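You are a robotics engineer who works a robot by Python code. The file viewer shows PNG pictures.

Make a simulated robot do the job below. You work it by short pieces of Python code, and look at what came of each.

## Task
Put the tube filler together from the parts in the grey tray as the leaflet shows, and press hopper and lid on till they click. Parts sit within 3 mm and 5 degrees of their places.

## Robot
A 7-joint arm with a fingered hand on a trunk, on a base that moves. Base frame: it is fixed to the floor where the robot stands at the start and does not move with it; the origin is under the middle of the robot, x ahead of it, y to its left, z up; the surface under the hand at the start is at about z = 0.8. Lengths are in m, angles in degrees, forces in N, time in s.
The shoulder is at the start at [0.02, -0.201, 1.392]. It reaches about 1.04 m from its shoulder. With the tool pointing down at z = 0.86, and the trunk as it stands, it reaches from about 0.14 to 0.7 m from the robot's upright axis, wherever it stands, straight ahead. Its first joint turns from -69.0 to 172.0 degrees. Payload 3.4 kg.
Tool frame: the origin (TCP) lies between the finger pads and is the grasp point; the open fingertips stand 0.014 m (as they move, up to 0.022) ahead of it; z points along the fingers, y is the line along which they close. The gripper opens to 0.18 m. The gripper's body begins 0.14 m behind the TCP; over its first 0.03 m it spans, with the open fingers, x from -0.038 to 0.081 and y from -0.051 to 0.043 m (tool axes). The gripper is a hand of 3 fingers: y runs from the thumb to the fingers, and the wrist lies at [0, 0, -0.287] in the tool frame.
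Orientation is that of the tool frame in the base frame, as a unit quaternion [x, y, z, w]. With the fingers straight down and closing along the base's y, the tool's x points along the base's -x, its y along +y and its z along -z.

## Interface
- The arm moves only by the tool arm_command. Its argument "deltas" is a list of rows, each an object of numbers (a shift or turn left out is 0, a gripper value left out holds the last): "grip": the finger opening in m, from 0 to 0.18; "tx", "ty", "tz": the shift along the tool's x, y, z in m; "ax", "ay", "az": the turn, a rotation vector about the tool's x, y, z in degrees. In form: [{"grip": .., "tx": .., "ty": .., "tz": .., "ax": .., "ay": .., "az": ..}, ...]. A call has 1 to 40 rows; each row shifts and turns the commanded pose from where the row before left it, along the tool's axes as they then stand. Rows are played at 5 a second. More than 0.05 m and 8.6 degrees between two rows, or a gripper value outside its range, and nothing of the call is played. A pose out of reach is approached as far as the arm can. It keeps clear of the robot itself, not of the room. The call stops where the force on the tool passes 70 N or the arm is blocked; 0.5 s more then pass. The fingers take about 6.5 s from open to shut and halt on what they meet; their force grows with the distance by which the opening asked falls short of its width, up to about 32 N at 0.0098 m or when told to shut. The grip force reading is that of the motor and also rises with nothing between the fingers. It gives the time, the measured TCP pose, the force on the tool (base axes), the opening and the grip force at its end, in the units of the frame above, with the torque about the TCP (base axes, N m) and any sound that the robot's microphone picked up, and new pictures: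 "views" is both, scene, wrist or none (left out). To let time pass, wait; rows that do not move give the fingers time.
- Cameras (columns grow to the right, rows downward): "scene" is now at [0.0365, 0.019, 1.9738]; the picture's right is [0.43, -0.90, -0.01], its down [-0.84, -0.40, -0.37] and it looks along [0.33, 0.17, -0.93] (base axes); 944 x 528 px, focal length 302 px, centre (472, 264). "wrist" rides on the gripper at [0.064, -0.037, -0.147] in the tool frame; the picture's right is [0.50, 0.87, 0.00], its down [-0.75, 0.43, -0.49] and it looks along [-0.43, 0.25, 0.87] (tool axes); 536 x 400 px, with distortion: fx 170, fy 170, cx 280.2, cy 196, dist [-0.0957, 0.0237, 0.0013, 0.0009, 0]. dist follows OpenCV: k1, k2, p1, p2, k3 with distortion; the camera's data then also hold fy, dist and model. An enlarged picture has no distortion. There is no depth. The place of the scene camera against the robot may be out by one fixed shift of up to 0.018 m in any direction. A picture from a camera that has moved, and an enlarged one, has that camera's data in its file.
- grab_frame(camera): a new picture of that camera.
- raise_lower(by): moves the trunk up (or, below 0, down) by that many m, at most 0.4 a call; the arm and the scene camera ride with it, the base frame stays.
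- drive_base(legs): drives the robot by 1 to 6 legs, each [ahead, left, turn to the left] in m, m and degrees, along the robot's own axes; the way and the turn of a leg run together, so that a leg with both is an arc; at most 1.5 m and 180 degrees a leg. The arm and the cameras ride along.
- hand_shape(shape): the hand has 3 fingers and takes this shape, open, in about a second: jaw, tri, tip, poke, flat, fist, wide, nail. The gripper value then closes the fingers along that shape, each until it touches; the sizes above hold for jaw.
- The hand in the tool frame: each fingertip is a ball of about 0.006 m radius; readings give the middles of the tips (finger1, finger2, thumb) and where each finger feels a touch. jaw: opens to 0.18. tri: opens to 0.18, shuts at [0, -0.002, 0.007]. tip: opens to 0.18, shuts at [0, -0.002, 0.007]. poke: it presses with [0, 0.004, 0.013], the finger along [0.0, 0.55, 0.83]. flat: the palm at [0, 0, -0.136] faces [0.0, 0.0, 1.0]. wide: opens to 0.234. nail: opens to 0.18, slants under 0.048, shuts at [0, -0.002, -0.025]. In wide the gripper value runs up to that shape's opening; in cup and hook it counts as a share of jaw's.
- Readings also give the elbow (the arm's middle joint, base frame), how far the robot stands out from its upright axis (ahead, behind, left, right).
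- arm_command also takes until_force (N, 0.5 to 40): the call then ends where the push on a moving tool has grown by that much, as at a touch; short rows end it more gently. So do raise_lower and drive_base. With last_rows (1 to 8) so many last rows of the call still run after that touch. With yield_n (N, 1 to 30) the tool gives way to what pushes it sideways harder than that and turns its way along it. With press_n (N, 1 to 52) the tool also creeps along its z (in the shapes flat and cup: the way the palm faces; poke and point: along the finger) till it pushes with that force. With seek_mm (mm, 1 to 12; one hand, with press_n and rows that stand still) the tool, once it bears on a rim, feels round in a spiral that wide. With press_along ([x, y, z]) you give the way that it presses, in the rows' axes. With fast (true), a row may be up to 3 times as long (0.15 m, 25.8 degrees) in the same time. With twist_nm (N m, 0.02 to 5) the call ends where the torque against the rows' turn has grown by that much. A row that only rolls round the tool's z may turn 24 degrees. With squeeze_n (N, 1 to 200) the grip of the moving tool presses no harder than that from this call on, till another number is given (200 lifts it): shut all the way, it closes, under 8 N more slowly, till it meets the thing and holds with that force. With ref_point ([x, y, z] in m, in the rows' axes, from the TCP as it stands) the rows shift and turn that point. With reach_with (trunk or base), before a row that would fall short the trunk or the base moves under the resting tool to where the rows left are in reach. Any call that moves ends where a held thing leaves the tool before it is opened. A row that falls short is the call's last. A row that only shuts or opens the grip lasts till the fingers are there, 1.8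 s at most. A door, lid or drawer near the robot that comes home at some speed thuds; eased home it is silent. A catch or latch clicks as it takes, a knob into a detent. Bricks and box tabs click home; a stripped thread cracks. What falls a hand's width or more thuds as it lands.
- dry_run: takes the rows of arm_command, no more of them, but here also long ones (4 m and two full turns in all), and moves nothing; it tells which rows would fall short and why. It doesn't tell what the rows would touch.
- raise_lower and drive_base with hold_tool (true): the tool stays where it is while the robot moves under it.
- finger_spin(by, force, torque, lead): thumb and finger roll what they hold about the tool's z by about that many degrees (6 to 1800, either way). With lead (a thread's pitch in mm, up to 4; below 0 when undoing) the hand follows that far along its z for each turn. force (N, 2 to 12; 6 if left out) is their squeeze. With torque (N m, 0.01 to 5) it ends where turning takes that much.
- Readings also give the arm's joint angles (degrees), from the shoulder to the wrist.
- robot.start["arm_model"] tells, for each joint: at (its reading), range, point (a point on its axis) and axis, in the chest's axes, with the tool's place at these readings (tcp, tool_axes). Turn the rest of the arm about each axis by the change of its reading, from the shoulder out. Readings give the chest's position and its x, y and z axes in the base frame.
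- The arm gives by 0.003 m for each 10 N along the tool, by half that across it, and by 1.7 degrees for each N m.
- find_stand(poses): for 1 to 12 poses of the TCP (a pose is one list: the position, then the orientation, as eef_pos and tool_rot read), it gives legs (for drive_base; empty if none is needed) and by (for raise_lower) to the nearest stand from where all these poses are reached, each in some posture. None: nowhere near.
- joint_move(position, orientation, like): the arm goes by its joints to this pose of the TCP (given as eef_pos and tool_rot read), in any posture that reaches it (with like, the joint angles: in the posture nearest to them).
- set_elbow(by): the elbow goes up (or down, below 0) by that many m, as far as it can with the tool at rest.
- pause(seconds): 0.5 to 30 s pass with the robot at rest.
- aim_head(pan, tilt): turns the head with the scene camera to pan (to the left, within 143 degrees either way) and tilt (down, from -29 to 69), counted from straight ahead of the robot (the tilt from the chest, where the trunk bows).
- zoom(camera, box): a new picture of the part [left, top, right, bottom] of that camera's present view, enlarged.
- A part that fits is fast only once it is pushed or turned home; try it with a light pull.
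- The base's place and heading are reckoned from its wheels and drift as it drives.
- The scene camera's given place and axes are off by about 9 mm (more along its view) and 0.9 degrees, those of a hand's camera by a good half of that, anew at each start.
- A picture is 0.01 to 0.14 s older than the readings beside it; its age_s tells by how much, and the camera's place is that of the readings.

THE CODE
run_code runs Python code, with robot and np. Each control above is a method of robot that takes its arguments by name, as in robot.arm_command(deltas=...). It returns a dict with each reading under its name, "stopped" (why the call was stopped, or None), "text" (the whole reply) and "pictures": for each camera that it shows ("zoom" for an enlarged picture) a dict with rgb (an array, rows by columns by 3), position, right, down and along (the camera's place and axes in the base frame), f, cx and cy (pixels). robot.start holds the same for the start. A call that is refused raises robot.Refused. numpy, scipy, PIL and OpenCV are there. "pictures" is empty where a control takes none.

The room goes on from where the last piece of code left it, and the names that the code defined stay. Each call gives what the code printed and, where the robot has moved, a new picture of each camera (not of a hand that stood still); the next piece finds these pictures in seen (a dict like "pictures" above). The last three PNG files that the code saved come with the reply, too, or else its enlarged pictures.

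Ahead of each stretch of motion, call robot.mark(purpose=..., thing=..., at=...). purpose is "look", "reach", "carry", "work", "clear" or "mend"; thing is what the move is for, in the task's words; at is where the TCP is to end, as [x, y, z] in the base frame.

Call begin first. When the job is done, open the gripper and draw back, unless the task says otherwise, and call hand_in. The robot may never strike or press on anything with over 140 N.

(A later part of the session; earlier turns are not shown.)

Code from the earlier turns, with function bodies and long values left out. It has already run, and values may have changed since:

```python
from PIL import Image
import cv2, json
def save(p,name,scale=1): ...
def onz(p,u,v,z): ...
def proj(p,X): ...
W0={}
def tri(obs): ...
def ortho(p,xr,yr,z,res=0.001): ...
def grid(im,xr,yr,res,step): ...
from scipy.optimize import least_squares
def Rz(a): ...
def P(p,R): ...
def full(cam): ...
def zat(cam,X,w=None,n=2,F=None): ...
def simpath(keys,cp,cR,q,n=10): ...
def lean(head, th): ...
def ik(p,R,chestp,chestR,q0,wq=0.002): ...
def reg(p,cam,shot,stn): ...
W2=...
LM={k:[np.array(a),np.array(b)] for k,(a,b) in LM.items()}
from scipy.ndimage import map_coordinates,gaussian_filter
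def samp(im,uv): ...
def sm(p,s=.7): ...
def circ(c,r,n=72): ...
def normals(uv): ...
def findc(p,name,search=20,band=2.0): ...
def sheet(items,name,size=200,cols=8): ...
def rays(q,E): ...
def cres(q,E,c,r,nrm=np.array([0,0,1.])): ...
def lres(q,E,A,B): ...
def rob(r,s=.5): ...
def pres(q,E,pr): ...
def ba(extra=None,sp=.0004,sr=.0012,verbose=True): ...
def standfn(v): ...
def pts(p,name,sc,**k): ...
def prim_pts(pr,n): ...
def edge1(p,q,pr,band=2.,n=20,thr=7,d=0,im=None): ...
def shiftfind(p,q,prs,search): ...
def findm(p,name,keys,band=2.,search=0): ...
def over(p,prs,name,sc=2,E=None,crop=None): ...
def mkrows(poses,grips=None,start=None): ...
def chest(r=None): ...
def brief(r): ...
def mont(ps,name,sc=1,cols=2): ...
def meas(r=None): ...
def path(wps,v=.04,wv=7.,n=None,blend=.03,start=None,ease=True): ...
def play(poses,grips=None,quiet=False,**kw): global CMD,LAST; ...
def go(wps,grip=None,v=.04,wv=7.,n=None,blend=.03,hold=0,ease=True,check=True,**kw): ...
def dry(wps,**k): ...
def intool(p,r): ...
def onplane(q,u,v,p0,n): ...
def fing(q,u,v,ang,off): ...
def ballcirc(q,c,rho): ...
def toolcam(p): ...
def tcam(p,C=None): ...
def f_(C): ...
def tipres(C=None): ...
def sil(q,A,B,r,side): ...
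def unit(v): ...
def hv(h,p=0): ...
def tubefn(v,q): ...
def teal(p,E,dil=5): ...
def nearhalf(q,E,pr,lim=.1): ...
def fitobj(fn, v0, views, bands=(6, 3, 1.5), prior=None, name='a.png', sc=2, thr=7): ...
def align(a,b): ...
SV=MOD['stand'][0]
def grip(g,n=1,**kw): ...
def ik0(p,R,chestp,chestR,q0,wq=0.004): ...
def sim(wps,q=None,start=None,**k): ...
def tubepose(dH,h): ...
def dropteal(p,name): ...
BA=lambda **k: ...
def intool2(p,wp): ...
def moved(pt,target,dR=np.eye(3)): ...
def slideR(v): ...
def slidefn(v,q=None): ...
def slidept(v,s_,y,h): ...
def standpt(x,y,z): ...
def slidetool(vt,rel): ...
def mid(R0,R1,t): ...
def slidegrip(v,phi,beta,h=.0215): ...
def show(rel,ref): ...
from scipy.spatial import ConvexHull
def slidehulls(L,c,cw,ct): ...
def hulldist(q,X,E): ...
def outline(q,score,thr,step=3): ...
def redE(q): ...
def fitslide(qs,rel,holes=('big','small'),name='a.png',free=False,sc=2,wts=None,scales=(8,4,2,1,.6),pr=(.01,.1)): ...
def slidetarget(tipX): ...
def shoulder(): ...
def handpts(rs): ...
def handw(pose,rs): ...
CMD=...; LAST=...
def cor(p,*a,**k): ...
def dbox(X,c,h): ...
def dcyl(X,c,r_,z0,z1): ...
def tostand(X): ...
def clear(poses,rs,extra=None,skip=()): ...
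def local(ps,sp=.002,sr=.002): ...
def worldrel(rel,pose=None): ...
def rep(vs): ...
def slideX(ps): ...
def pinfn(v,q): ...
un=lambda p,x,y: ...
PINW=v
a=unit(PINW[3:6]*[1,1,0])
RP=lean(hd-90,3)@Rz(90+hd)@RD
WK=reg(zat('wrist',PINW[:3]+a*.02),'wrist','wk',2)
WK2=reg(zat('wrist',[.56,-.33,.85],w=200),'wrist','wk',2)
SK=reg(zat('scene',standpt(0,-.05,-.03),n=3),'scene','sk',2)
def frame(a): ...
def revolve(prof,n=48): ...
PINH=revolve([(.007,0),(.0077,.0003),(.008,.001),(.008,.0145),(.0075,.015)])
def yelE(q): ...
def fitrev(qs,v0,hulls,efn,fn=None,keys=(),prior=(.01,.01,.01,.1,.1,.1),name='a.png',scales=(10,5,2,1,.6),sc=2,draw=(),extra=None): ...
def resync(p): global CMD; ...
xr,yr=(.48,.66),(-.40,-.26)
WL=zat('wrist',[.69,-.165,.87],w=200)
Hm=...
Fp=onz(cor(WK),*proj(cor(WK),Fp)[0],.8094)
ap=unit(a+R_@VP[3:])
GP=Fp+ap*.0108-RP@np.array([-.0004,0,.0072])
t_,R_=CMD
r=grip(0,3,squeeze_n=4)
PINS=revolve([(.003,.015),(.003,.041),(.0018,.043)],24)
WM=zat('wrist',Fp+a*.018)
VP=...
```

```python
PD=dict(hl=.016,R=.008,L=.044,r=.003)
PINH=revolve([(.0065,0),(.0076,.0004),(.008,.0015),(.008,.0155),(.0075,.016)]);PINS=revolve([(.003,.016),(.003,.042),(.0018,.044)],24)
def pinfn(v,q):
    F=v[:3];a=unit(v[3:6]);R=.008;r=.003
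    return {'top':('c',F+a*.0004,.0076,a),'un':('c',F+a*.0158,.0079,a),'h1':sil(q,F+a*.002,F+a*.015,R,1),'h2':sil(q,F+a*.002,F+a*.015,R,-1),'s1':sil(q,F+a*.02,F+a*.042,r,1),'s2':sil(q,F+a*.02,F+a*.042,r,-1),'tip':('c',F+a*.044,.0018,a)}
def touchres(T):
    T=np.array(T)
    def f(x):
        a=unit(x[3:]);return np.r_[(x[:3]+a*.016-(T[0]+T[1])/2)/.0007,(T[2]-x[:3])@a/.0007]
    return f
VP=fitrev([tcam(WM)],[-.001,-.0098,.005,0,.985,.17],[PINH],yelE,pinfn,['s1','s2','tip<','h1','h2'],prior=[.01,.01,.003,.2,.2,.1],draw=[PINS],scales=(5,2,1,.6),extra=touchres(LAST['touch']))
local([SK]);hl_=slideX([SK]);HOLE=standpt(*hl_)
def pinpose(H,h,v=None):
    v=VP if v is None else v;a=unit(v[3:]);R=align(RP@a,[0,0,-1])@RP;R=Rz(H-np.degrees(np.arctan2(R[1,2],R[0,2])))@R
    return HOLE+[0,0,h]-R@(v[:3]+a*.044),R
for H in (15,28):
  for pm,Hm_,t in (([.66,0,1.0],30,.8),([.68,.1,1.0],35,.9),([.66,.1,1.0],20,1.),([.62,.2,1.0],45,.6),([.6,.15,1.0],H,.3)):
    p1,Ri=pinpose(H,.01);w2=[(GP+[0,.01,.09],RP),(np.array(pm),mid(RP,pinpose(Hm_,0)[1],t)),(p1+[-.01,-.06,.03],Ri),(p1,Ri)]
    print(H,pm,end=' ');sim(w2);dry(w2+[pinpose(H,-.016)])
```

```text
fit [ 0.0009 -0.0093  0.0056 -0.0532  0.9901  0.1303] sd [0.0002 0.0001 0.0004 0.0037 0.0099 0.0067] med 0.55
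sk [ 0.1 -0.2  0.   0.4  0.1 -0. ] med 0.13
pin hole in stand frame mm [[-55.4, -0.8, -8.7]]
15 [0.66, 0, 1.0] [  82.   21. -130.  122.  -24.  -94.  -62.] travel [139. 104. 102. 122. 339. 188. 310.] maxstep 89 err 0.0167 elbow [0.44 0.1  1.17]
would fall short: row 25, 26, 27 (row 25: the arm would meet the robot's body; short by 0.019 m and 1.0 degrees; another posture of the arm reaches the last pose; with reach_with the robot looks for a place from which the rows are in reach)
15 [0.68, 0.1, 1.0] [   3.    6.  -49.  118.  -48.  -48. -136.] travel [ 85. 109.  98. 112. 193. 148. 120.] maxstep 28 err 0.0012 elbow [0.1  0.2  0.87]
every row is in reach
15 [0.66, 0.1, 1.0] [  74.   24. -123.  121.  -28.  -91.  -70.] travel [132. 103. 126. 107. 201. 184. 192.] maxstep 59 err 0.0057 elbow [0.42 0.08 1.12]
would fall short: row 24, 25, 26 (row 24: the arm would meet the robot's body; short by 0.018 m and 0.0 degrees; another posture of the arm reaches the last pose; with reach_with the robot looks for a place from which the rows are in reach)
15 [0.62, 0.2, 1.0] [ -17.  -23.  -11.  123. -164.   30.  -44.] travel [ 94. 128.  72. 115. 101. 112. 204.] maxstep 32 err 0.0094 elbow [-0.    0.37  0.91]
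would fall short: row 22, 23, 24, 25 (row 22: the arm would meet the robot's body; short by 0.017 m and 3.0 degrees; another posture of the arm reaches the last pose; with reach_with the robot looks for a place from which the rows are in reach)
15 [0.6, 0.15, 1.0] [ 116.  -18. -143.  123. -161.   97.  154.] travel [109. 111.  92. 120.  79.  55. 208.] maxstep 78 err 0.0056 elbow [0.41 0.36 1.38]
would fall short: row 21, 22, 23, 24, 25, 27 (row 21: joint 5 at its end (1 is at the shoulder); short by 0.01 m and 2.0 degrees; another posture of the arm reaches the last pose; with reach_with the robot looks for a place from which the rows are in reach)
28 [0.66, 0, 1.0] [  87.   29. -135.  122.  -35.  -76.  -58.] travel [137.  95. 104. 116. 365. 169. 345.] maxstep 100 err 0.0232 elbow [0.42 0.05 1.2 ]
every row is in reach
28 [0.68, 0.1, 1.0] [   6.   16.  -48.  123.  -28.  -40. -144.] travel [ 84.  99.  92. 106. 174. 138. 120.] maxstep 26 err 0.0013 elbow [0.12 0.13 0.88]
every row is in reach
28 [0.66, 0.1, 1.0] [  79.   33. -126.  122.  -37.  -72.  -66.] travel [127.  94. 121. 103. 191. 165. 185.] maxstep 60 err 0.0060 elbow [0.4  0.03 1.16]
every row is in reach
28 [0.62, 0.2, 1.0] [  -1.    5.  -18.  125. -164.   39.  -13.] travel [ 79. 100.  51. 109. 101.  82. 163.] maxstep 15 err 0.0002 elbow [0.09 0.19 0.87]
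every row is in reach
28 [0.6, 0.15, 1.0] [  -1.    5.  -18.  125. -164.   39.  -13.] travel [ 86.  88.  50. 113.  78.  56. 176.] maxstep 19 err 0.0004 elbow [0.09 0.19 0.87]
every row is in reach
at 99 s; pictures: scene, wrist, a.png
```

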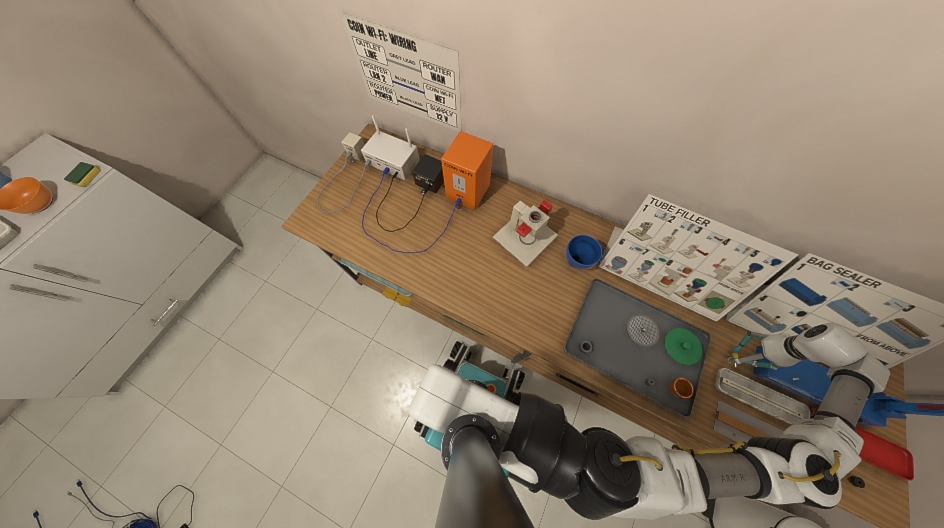

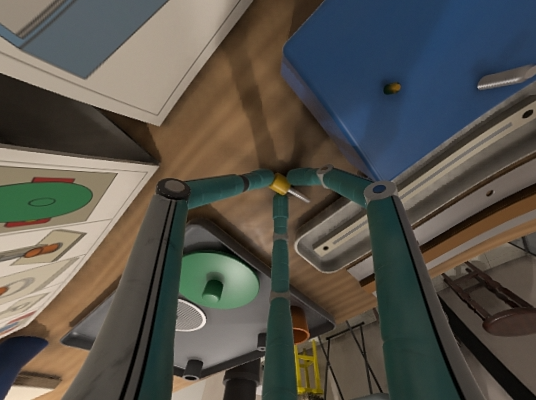

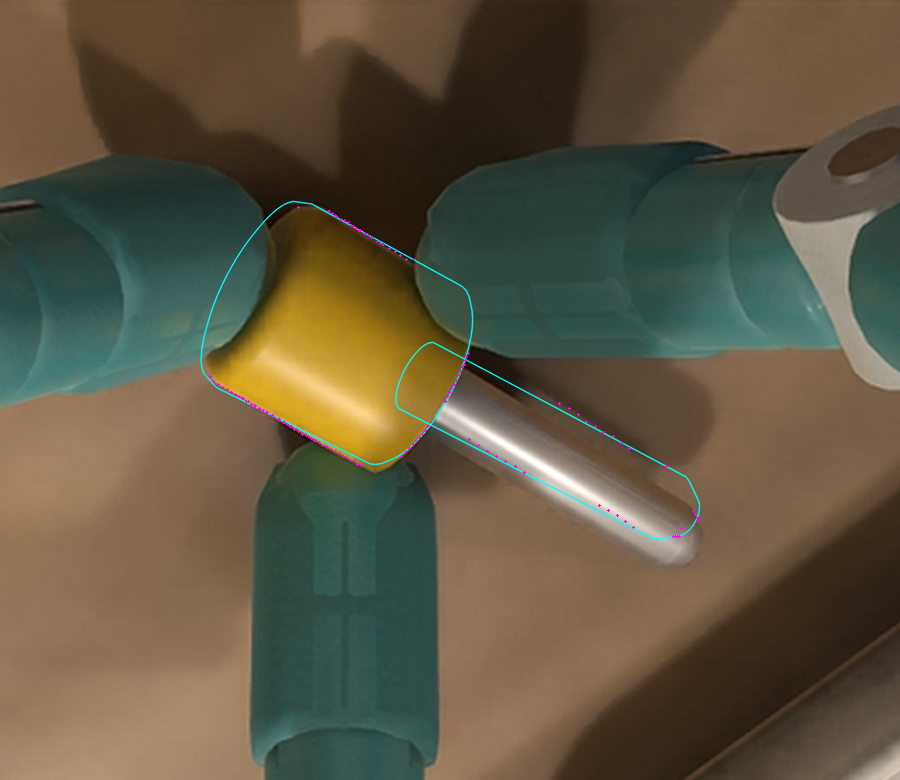

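```python
VP=np.array([-.0005,-.0098,.0052,0,.99,.14]);HP=27
for h in (-.008,-.012,-.016): print(h,end=' ');clear([pinpose(HP,h)],.0145,skip=('wall','leaflet','sealer'));clear([pinpose(HP,h)],.0185,skip=('wall','leaflet','sealer'))
p1,Ri=pinpose(HP,.012)
w2=[(CMD[0]+[0,.012,.09],RP),(np.array([.62,.2,1.0]),mid(RP,pinpose(42,0)[1],.55)),(p1+[-.012,-.06,.025],Rz(4)@Ri),(p1,Ri)]
sim(w2);c_=clear(path(w2,v=.015,wv=3)[6:],.0145,np.array([VP[:3]+unit(VP[3:])*.044]))
robot.mark(purpose='carry',thing='pin',at=pinpose(HP,-.013)[0].tolist())
r=go(w2,v=.035,wv=5.5)
WN=reg(zat('wrist',HOLE+[0,0,.025],w=110,n=3),'wrist','wn',2);WN2=reg(zat('wrist',standpt(-.02,-.01,-.01),w=170),'wrist','wn',2);SN=reg(zat('scene',HOLE+[.02,0,.0],w=100,n=4),'scene','sn',2)
resync(WN);save(WN,'a.png',2.5);over(WN2,standfn(SV).values(),'b.png',2);Image.fromarray(cv2.resize(SN['rgb'],None,fx=3,fy=3,interpolation=cv2.INTER_CUBIC)[200:1300,800:2100]).save('c.png')
```

```text
-0.008 clearance mm {'head': 5.3, 'column': 48.2, 'collar': 19.2, 'hopper': 106.2, 'table': 145.7}
clearance mm {'head': 2.8, 'column': 49.1, 'collar': 17.7, 'hopper': 104.4, 'table': 144.9}
-0.012 clearance mm {'head': 3.8, 'column': 47.7, 'collar': 19.2, 'hopper': 104.4, 'table': 141.7}
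clearance mm {'head': 1.1, 'column': 48.7, 'collar': 17.7, 'hopper': 102.6, 'table': 140.9}
-0.016 clearance mm {'head': 3.1, 'column': 47.4, 'collar': 19.2, 'hopper': 102.6, 'table': 137.7}
clearance mm {'head': 0.9, 'column': 48.6, 'collar': 17.7, 'hopper': 100.8, 'table': 136.9}
[  -3.    2.  -17.  126. -164.   40.  -14.] travel [ 80. 100.  51. 107.  95.  66. 169.] maxstep 13 err 0.0002 elbow [0.08 0.21 0.86]
clearance mm {'head': 18.2, 'column': 51.9, 'collar': 24.9, 'wall': 250.9, 'leaflet': 89.9, 'hopper': 71.1, 'table': 83.5, 'sealer': 53.4}
time: 106.5
eef_pos: [0.6088, 0.4934, 0.9942]
tool_rot: [0.643, -0.394, 0.342, -0.561]
ft_force: [0.6, -0.5, -0.1]
wrist_torque: [0.0, 0.0, 0.01]
finger_gap: 0.0163
finger_force: 4.7
fingertips: [[0.0103, 0.0064, 0.0066], [-0.0133, 0.0085, 0.0077], [0.0001, -0.013, 0.0066]]
touch: [[0.0066, 0.0072, 0.0075], [-0.0088, 0.0073, 0.0081], [0.0012, -0.0093, 0.0068]]
joint angles: [-3.1, 1.7, -16.7, 125.7, -164.0, 39.6, -13.8]
elbow: [0.0746, 0.2147, 0.8642]
joints allow a turn about the tool's z of: [30.0, -160.0]
robot x, y, heading: [0.0455, 0.4168, -0.0]
chest position: [0.058, 0.415, 1.2533]
stopped: None | meas-cmd mm [-2.1 -0.1 -0.5] deg [ 0.2  -0.1   0.12]
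at 106 s; pictures: scene, wrist, a.png, b.png, c.png
```

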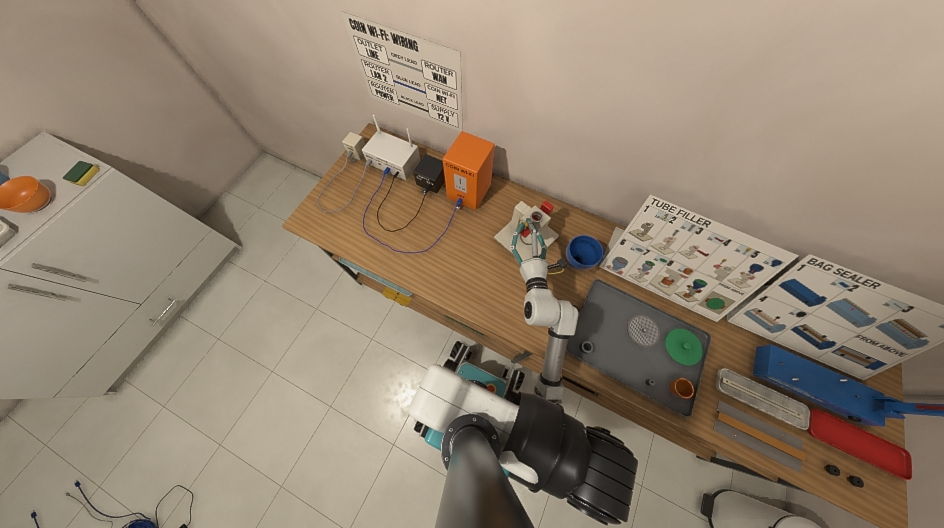

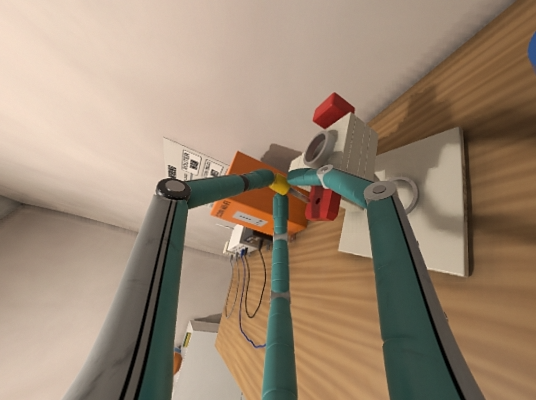

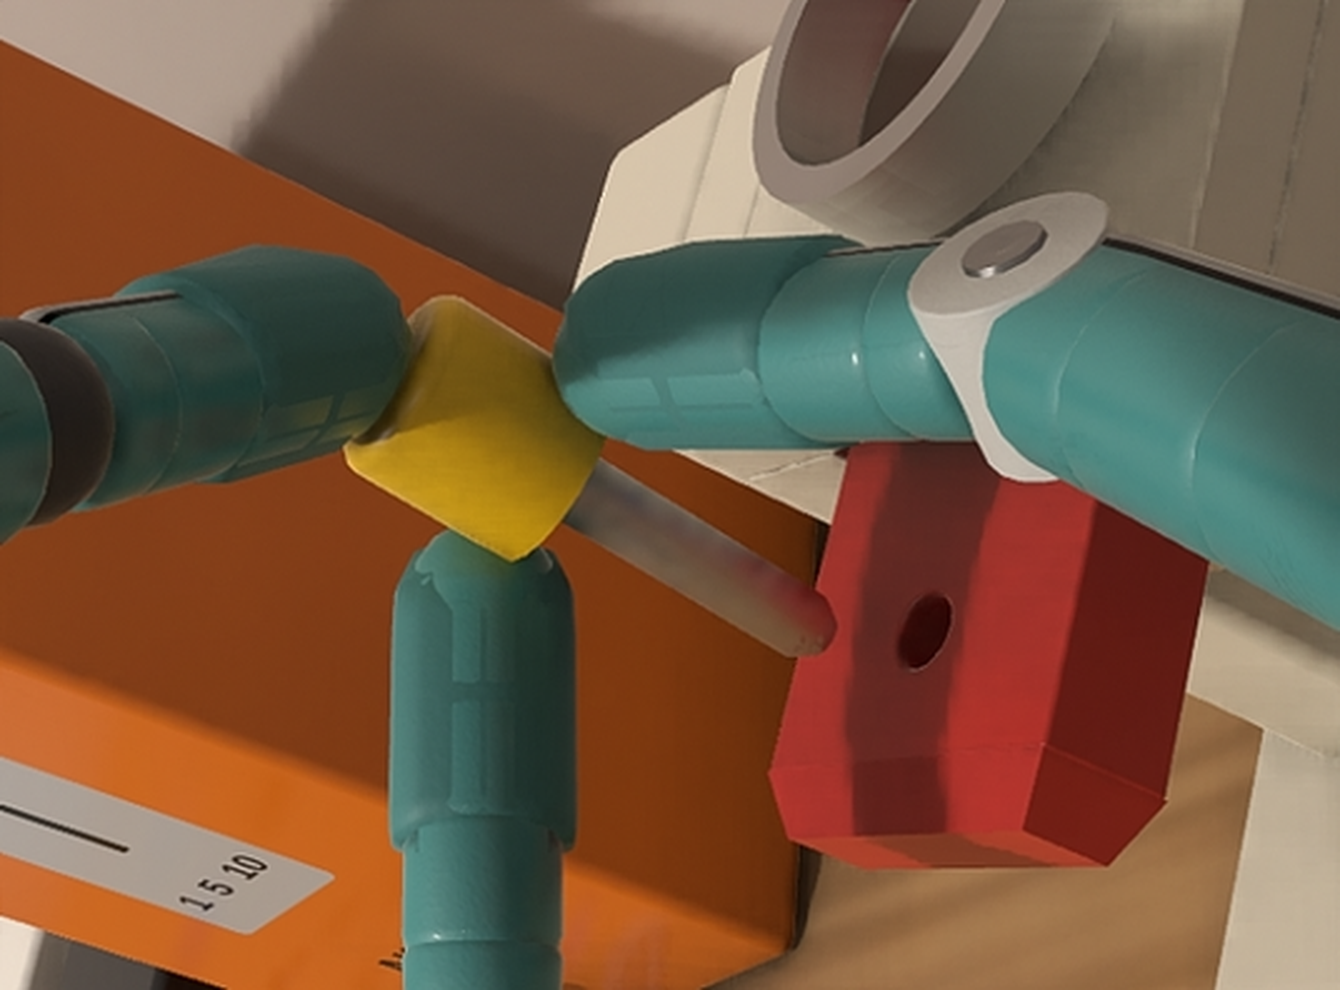

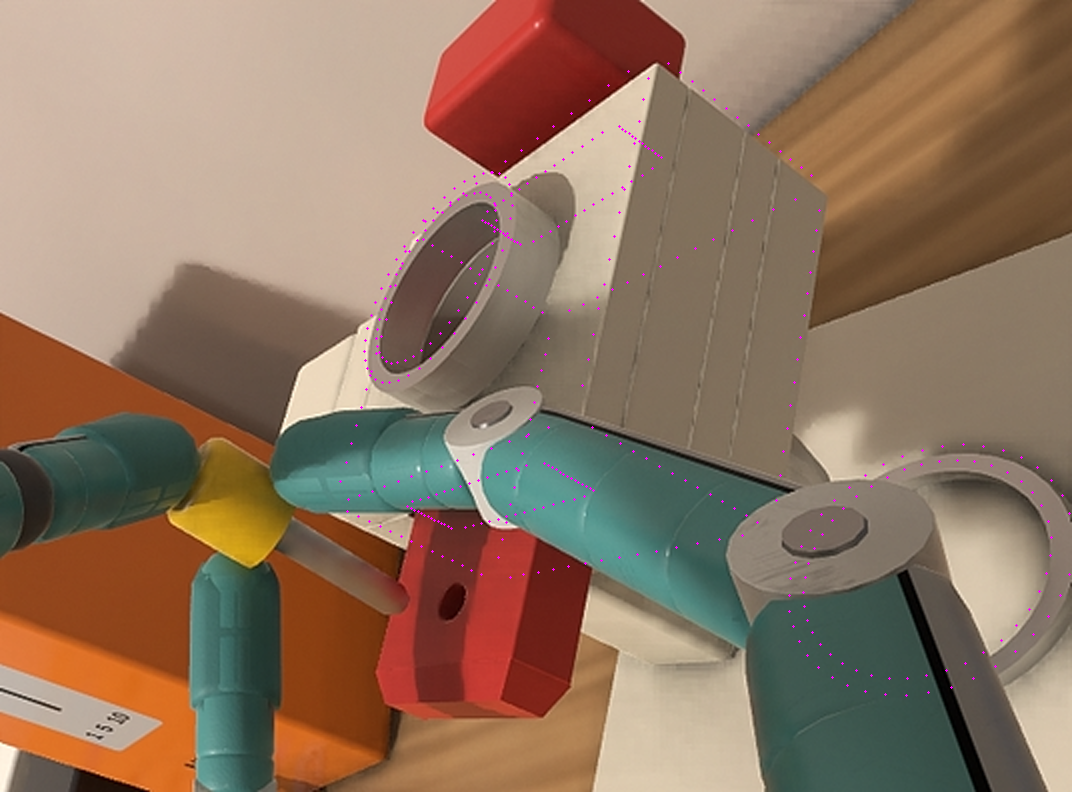

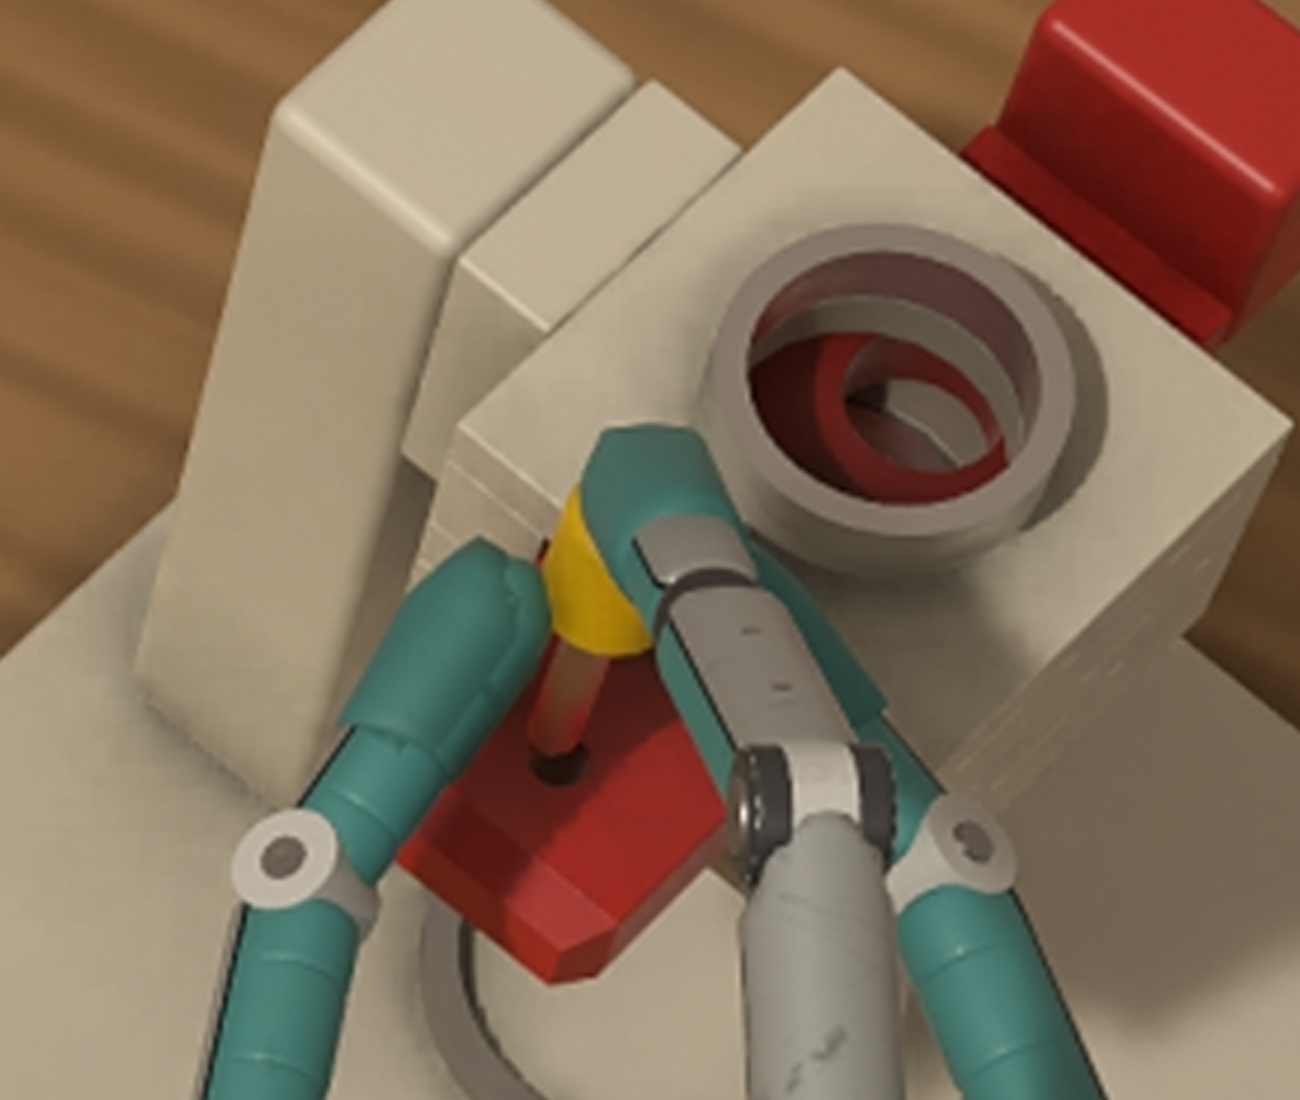

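```python
pts(WN2,'stand',2,FR0=(657,63),FR4=(826,194),FR1=(688,89),FR2=(746,128),FR3=(780,158))
local([WN2]);findm(WN2,'stand',['ci'],search=3);findm(WN2,'stand',['vFR','bF'],band=2);dropteal(WN2,'stand');local([WN2])
findm(SN,'stand',['ci','co','tR'],search=6);pts(SN,'stand',3,BL0=(1258,625),BR0=(1641,267),FR0=(2093,624));local([SN])
qw,qs=cor(WN),cor(SN);sx=lambda x,y:(qs,(x+800)/3,(y+200)/3);wx=lambda x,y:(qw,x/2.5,y/2.5)
hole=tri([wx(924.5,631),sx(559,764)]);tp=tri([wx(821,635),sx(550,743)]);print(hole,tostand(hole[0][None]),tp)
t_,R_=CMD;F=t_+R_@VP[:3];a_=unit(tp[0]-F)
vw=fitrev([qw,qs],np.r_[tp[0]-a_*.044,a_],[PINH],yelE,pinfn,['s1','s2','tip<'],prior=[.005]*3+[.1]*3,draw=[PINS],scales=(6,6,1.5,.6,.5),sc=4,extra=lambda x:(x[:3]+unit(x[3:])*.044-tp[0])/.0001)
tip=vw[:3]+unit(vw[3:])*.044;print('tip-hole mm',((tip-hole[0])*1000).round(1),'axis',unit(vw[3:]))
```

```text
wn [-0.8 -1.6 -0.4  0.3 -0.2 -0.1] med 0.31
wn [-0.5 -1.9  0.5  0.6  0.4 -0.3] med 0.15
sn [ 0.1 -0.3 -0.5  0.3  0.1 -0.2] med 0.14
(array([0.616 , 0.4966, 0.948 ]), [0.0002, 0.0002]) [[-0.0557 -0.0012 -0.0085]] (array([0.6122, 0.4981, 0.958 ]), [0.0001, 0.0001])
fit [ 0.6177  0.4973  1.0014 -0.1237  0.0167 -0.9921] sd [0.0001 0.0001 0.0001 0.003  0.0028 0.0099] med 0.34
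tip-hole mm [-3.7  1.5  9.7] axis [-0.1237  0.0167 -0.9922]
at 106 s; pictures: a.png
```

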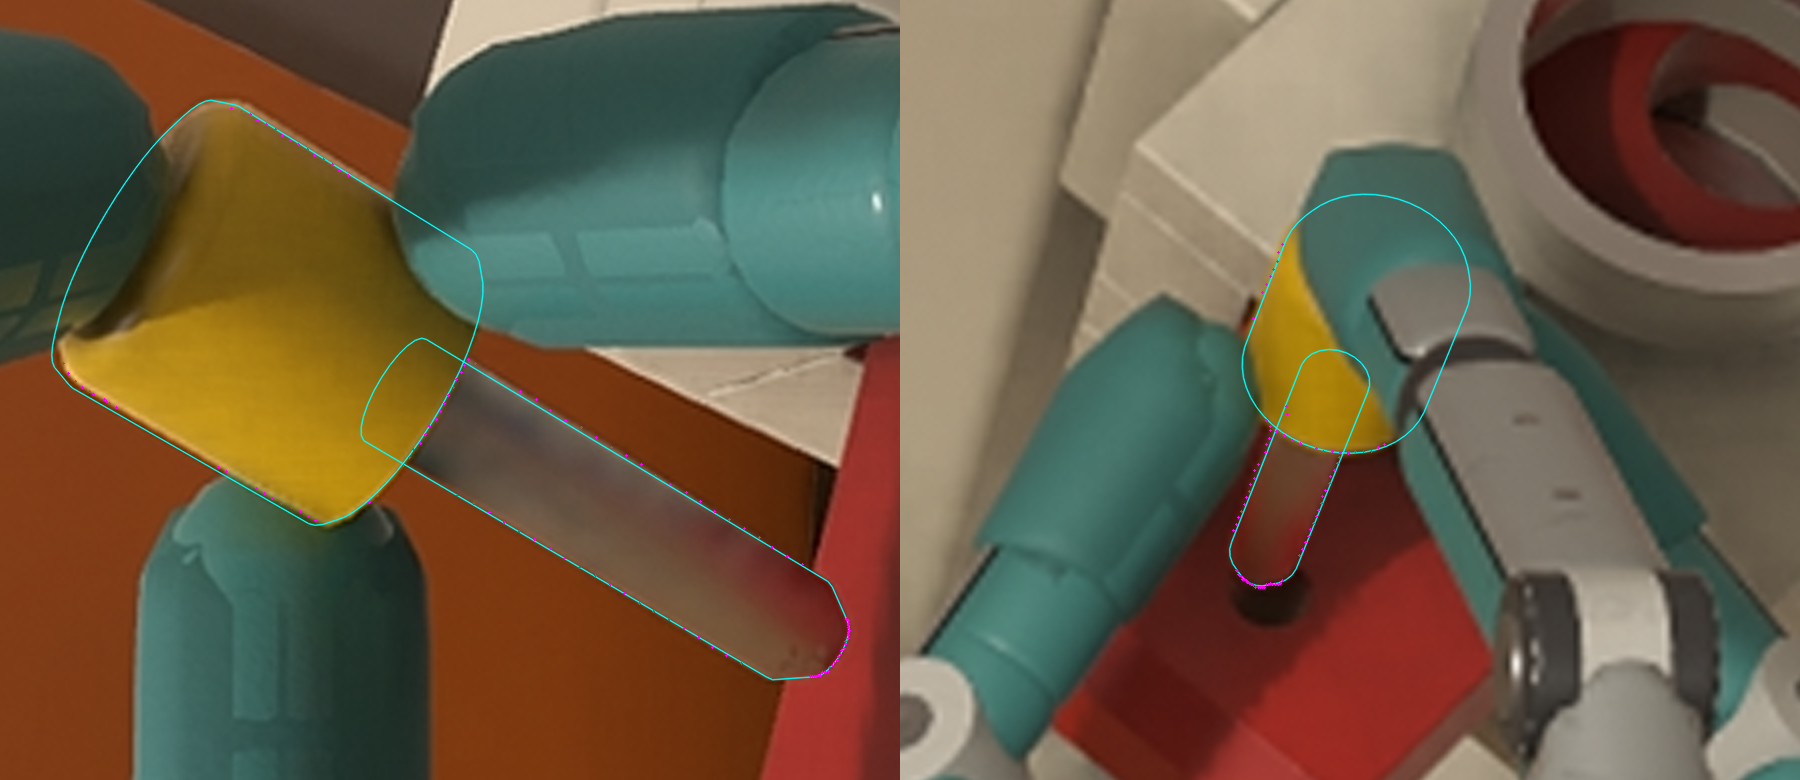

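```python
HOLE=hole[0];dR=Rz(-2)@align(vw[3:],[0,0,-1]);tw,Rw=toolcam(WN);
A1=moved(tip,HOLE+[0,0,.0025],dR);off=(cor(WN)['position']-Rw@tcam(WN)['position'])-CMD[0];print('true-cmd',off)
for h in (-.008,-.012):
    A2=moved(tip,HOLE+[0,0,h],dR)
    for r_ in (.0135,.018): clear([(A2[0]+off,A2[1])],r_,skip=('wall','leaflet','sealer'))
sim([A1,A2]);dry([A1,A2]);tipT=CMD[1].T@(tip-CMD[0]);axT=CMD[1].T@unit(vw[3:])
r=go([A1],v=.004,wv=1.5)
def pinlook(tag):
    global WN,SN
    WN=reg(zat('wrist',HOLE+[0,0,.02],w=100,n=3),'wrist','w'+tag,2);W2_=reg(zat('wrist',standpt(-.02,-.01,-.01),w=170),'wrist','w'+tag,2);SN=reg(zat('scene',HOLE+[.02,0,.0],w=100,n=4),'scene','s'+tag,2)
    findm(W2_,'stand',['ci','vFR','bF'],search=12);dropteal(W2_,'stand');local([W2_]);findm(SN,'stand',['ci','co','tR'],search=6);local([SN])
pinlook('o');t_,R_=CMD;tp0=t_+R_@tipT;a_=R_@axT
ims=[]
for p,s_ in ((WN,5),(SN,10)):
    q=cor(p);u=proj(q,HOLE+[0,0,.008])[0];im=cv2.warpAffine(p['rgb'],np.array([[s_,0,400-.5-(u[0]-.5)*s_],[0,s_,400-.5-(u[1]-.5)*s_]]),(800,800),flags=cv2.INTER_CUBIC);p['crop']=(u,s_);D=pinfn(np.r_[tp0-a_*.044,a_],q)
    for pr in (D['tip'],D['s1'],D['s2'],D['un'],('c',HOLE,.0035)):
        for x in (proj(q,prim_pts(pr,7))-u)*s_+400: cv2.circle(im,(int(x[0]),int(x[1])),1,(0,255,255),-1)
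    ims.append(im)
mont(ims,'a.png')
```

```text
true-cmd [0.0017 0.0003 0.0002]
clearance mm {'head': 6.8, 'column': 48.7, 'collar': 20.3, 'hopper': 106.7, 'table': 135.5}
clearance mm {'head': 4.3, 'column': 49.4, 'collar': 18.5, 'hopper': 104.6, 'table': 134.2}
clearance mm {'head': 5.6, 'column': 48.2, 'collar': 20.3, 'hopper': 104.9, 'table': 131.5}
clearance mm {'head': 2.5, 'column': 49.0, 'collar': 18.5, 'hopper': 102.8, 'table': 130.2}
[  -7.    4.  -18.  120. -164.   24.  -18.] travel [ 4.  2.  2.  5.  1. 16.  4.] maxstep 4 err 0.0000 elbow [0.05 0.21 0.87]
every row is in reach
time: 108.5
eef_pos: [0.608, 0.4921, 0.9837]
tool_rot: [0.62, -0.369, 0.394, -0.57]
ft_force: [0.1, 0.1, -0.3]
wrist_torque: [0.01, 0.01, 0.02]
finger_gap: 0.0163
finger_force: 4.3
fingertips: [[0.0103, 0.0064, 0.0066], [-0.0133, 0.0085, 0.0077], [0.0001, -0.013, 0.0066]]
touch: [[0.0064, 0.0076, 0.0068], [-0.009, 0.0074, 0.0078], [-0.0004, -0.0093, 0.0071]]
joint angles: [-9.2, -3.8, -14.7, 120.6, -156.0, 26.5, -32.7]
elbow: [0.0321, 0.2477, 0.8676]
joints allow a turn about the tool's z of: [20.0, -150.0]
robot x, y, heading: [0.0456, 0.4169, -0.0]
chest position: [0.0579, 0.4152, 1.253]
stopped: None | meas-cmd mm [ 0.2 -1.1 -1.8] deg [ 0.09  0.24 -0.06]
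wo [-0.2 -0.7  1.8 -0.   0.2 -0.6] med 0.14
so [ 0.  -0.2 -0.5  0.4  0.2  0. ] med 0.14
at 109 s; pictures: scene, wrist, a.png
```

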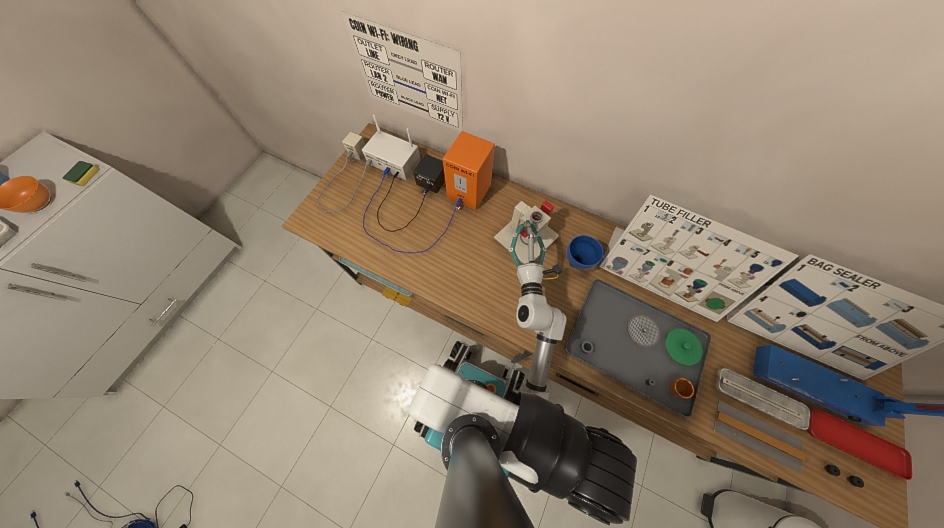

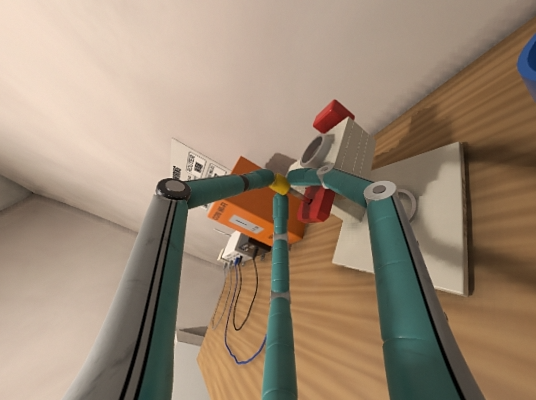

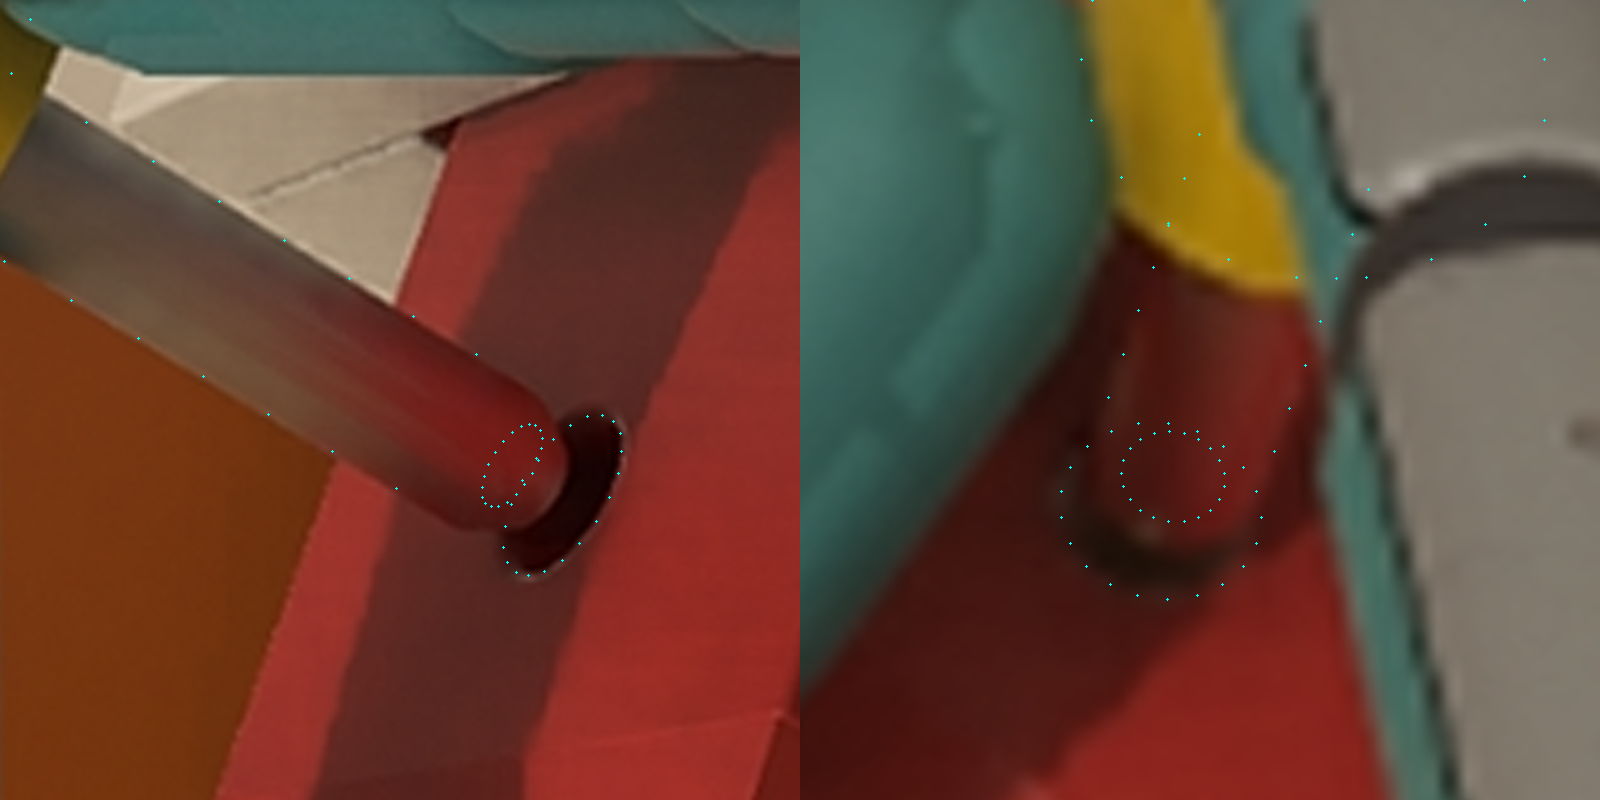

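```python
r=go([(CMD[0]+[0.0001,0.0001,-.0135],CMD[1])],v=.0018,ease=False,until_force=2.5)
WN=zat('wrist',HOLE+[0,0,.01],w=110);SN=zat('scene',HOLE+[.02,0,.0],w=70);save(WN,'a.png',2);save(SN,'b.png')
```

```text
time: 110.5
eef_pos: [0.6089, 0.4923, 0.9725]
tool_rot: [0.62, -0.369, 0.394, -0.57]
ft_force: [-0.3, 0.5, 0.2]
wrist_torque: [-0.01, 0.01, 0.0]
finger_gap: 0.0163
finger_force: 4.6
fingertips: [[0.0103, 0.0064, 0.0066], [-0.0133, 0.0085, 0.0077], [0.0001, -0.013, 0.0066]]
touch: [[0.0069, 0.0071, 0.0067], [-0.0091, 0.0075, 0.0078], [0.0003, -0.0088, 0.0068]]
joint angles: [-10.8, -5.9, -13.6, 117.9, -149.5, 24.2, -41.5]
elbow: [0.0245, 0.262, 0.8717]
joints allow a turn about the tool's z of: [10.0, -150.0]
robot x, y, heading: [0.0456, 0.4169, -0.0]
chest position: [0.0577, 0.4153, 1.2533]
stopped: None | meas-cmd mm [ 1.  -1.   0.5] deg [ 0.09  0.24 -0.06]
at 110 s; pictures: scene, wrist, a.png, b.png
```

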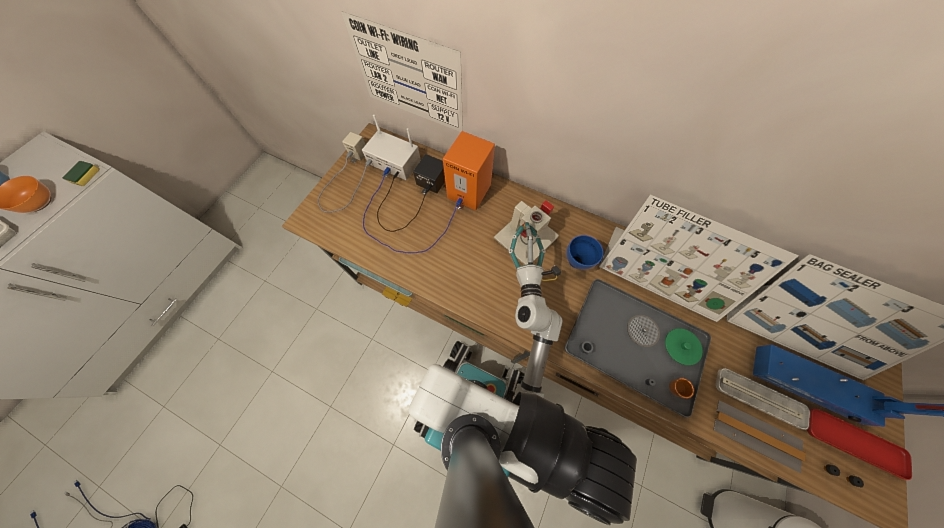

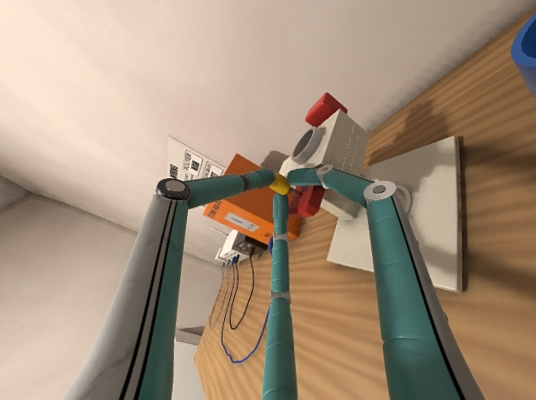

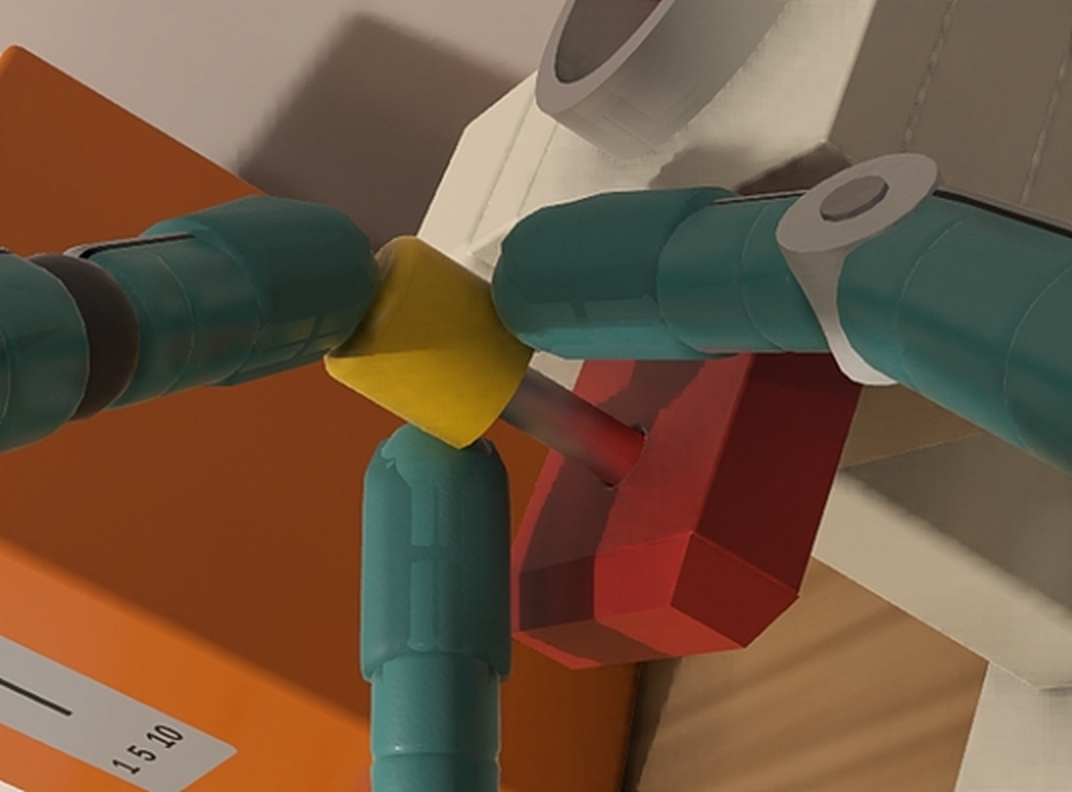

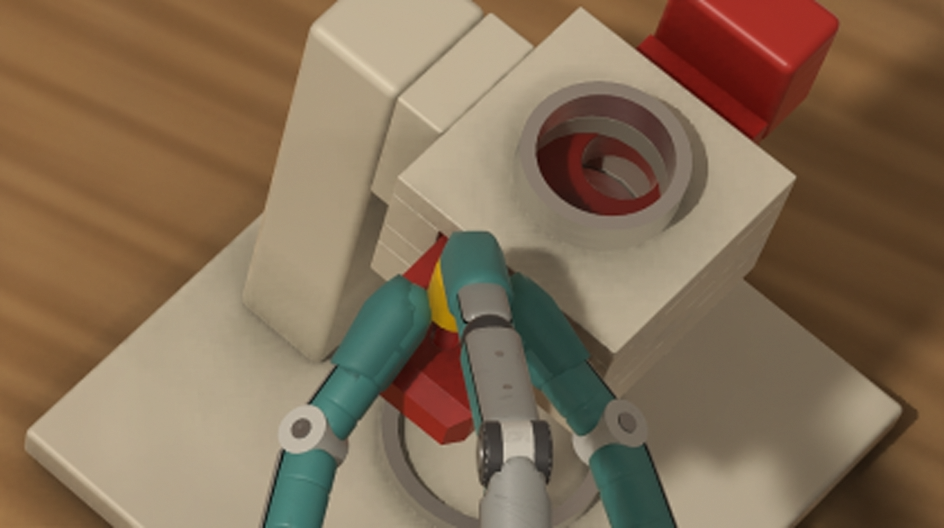

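```python
robot.mark(purpose='clear',thing='pin',at=(CMD[0]+[0,0,.002]).tolist())
r=go([(CMD[0]+[0,0,.0015],CMD[1])],grip=.025,n=4,hold=1,ease=False)
pinlook('p');vp=np.r_[HOLE+[0,0,.016],0,0,-1];WN=reg(zat('wrist',HOLE,w=110),'wrist','wp',2)
over(WN,pinfn(vp,cor(WN)).values(),'a.png',2)
HC=LM['hopper'][0];prof=[(.058,0),(.058,.033),(.0245,.075),(.0245,.0995),(.055,.030),(.049,.030)]
mont([over(p,[('c',HC-[0,0,z],r_) for r_,z in prof],None,1.7) for p in (W0['b'],W2['hop'])],'b.png')
```

```text
time: 112.3
eef_pos: [0.6078, 0.4926, 0.9724]
tool_rot: [0.62, -0.369, 0.394, -0.57]
ft_force: [-0.9, 0.0, -0.1]
wrist_torque: [0.0, 0.0, 0.0]
finger_gap: 0.0247
finger_force: 0.0
fingertips: [[0.0156, 0.0108, 0.0068], [-0.0163, 0.009, 0.0073], [0.0005, -0.0193, 0.0079]]
joint angles: [-10.7, -6.1, -13.5, 118.0, -149.6, 24.4, -41.5]
elbow: [0.0245, 0.262, 0.8717]
joints allow a turn about the tool's z of: [10.0, -150.0]
robot x, y, heading: [0.0456, 0.4169, -0.0]
chest position: [0.0577, 0.4154, 1.2533]
stopped: None | meas-cmd mm [-0.1 -0.7 -1.1] deg [ 0.09  0.24 -0.06]
wp [ 0.1 -1.3  0.7  0.3  1.  -1.1] med 0.13
sp [ 0.1 -0.2 -0.5  0.4  0.1  0. ] med 0.13
at 112 s; pictures: scene, wrist, a.png, b.png
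```

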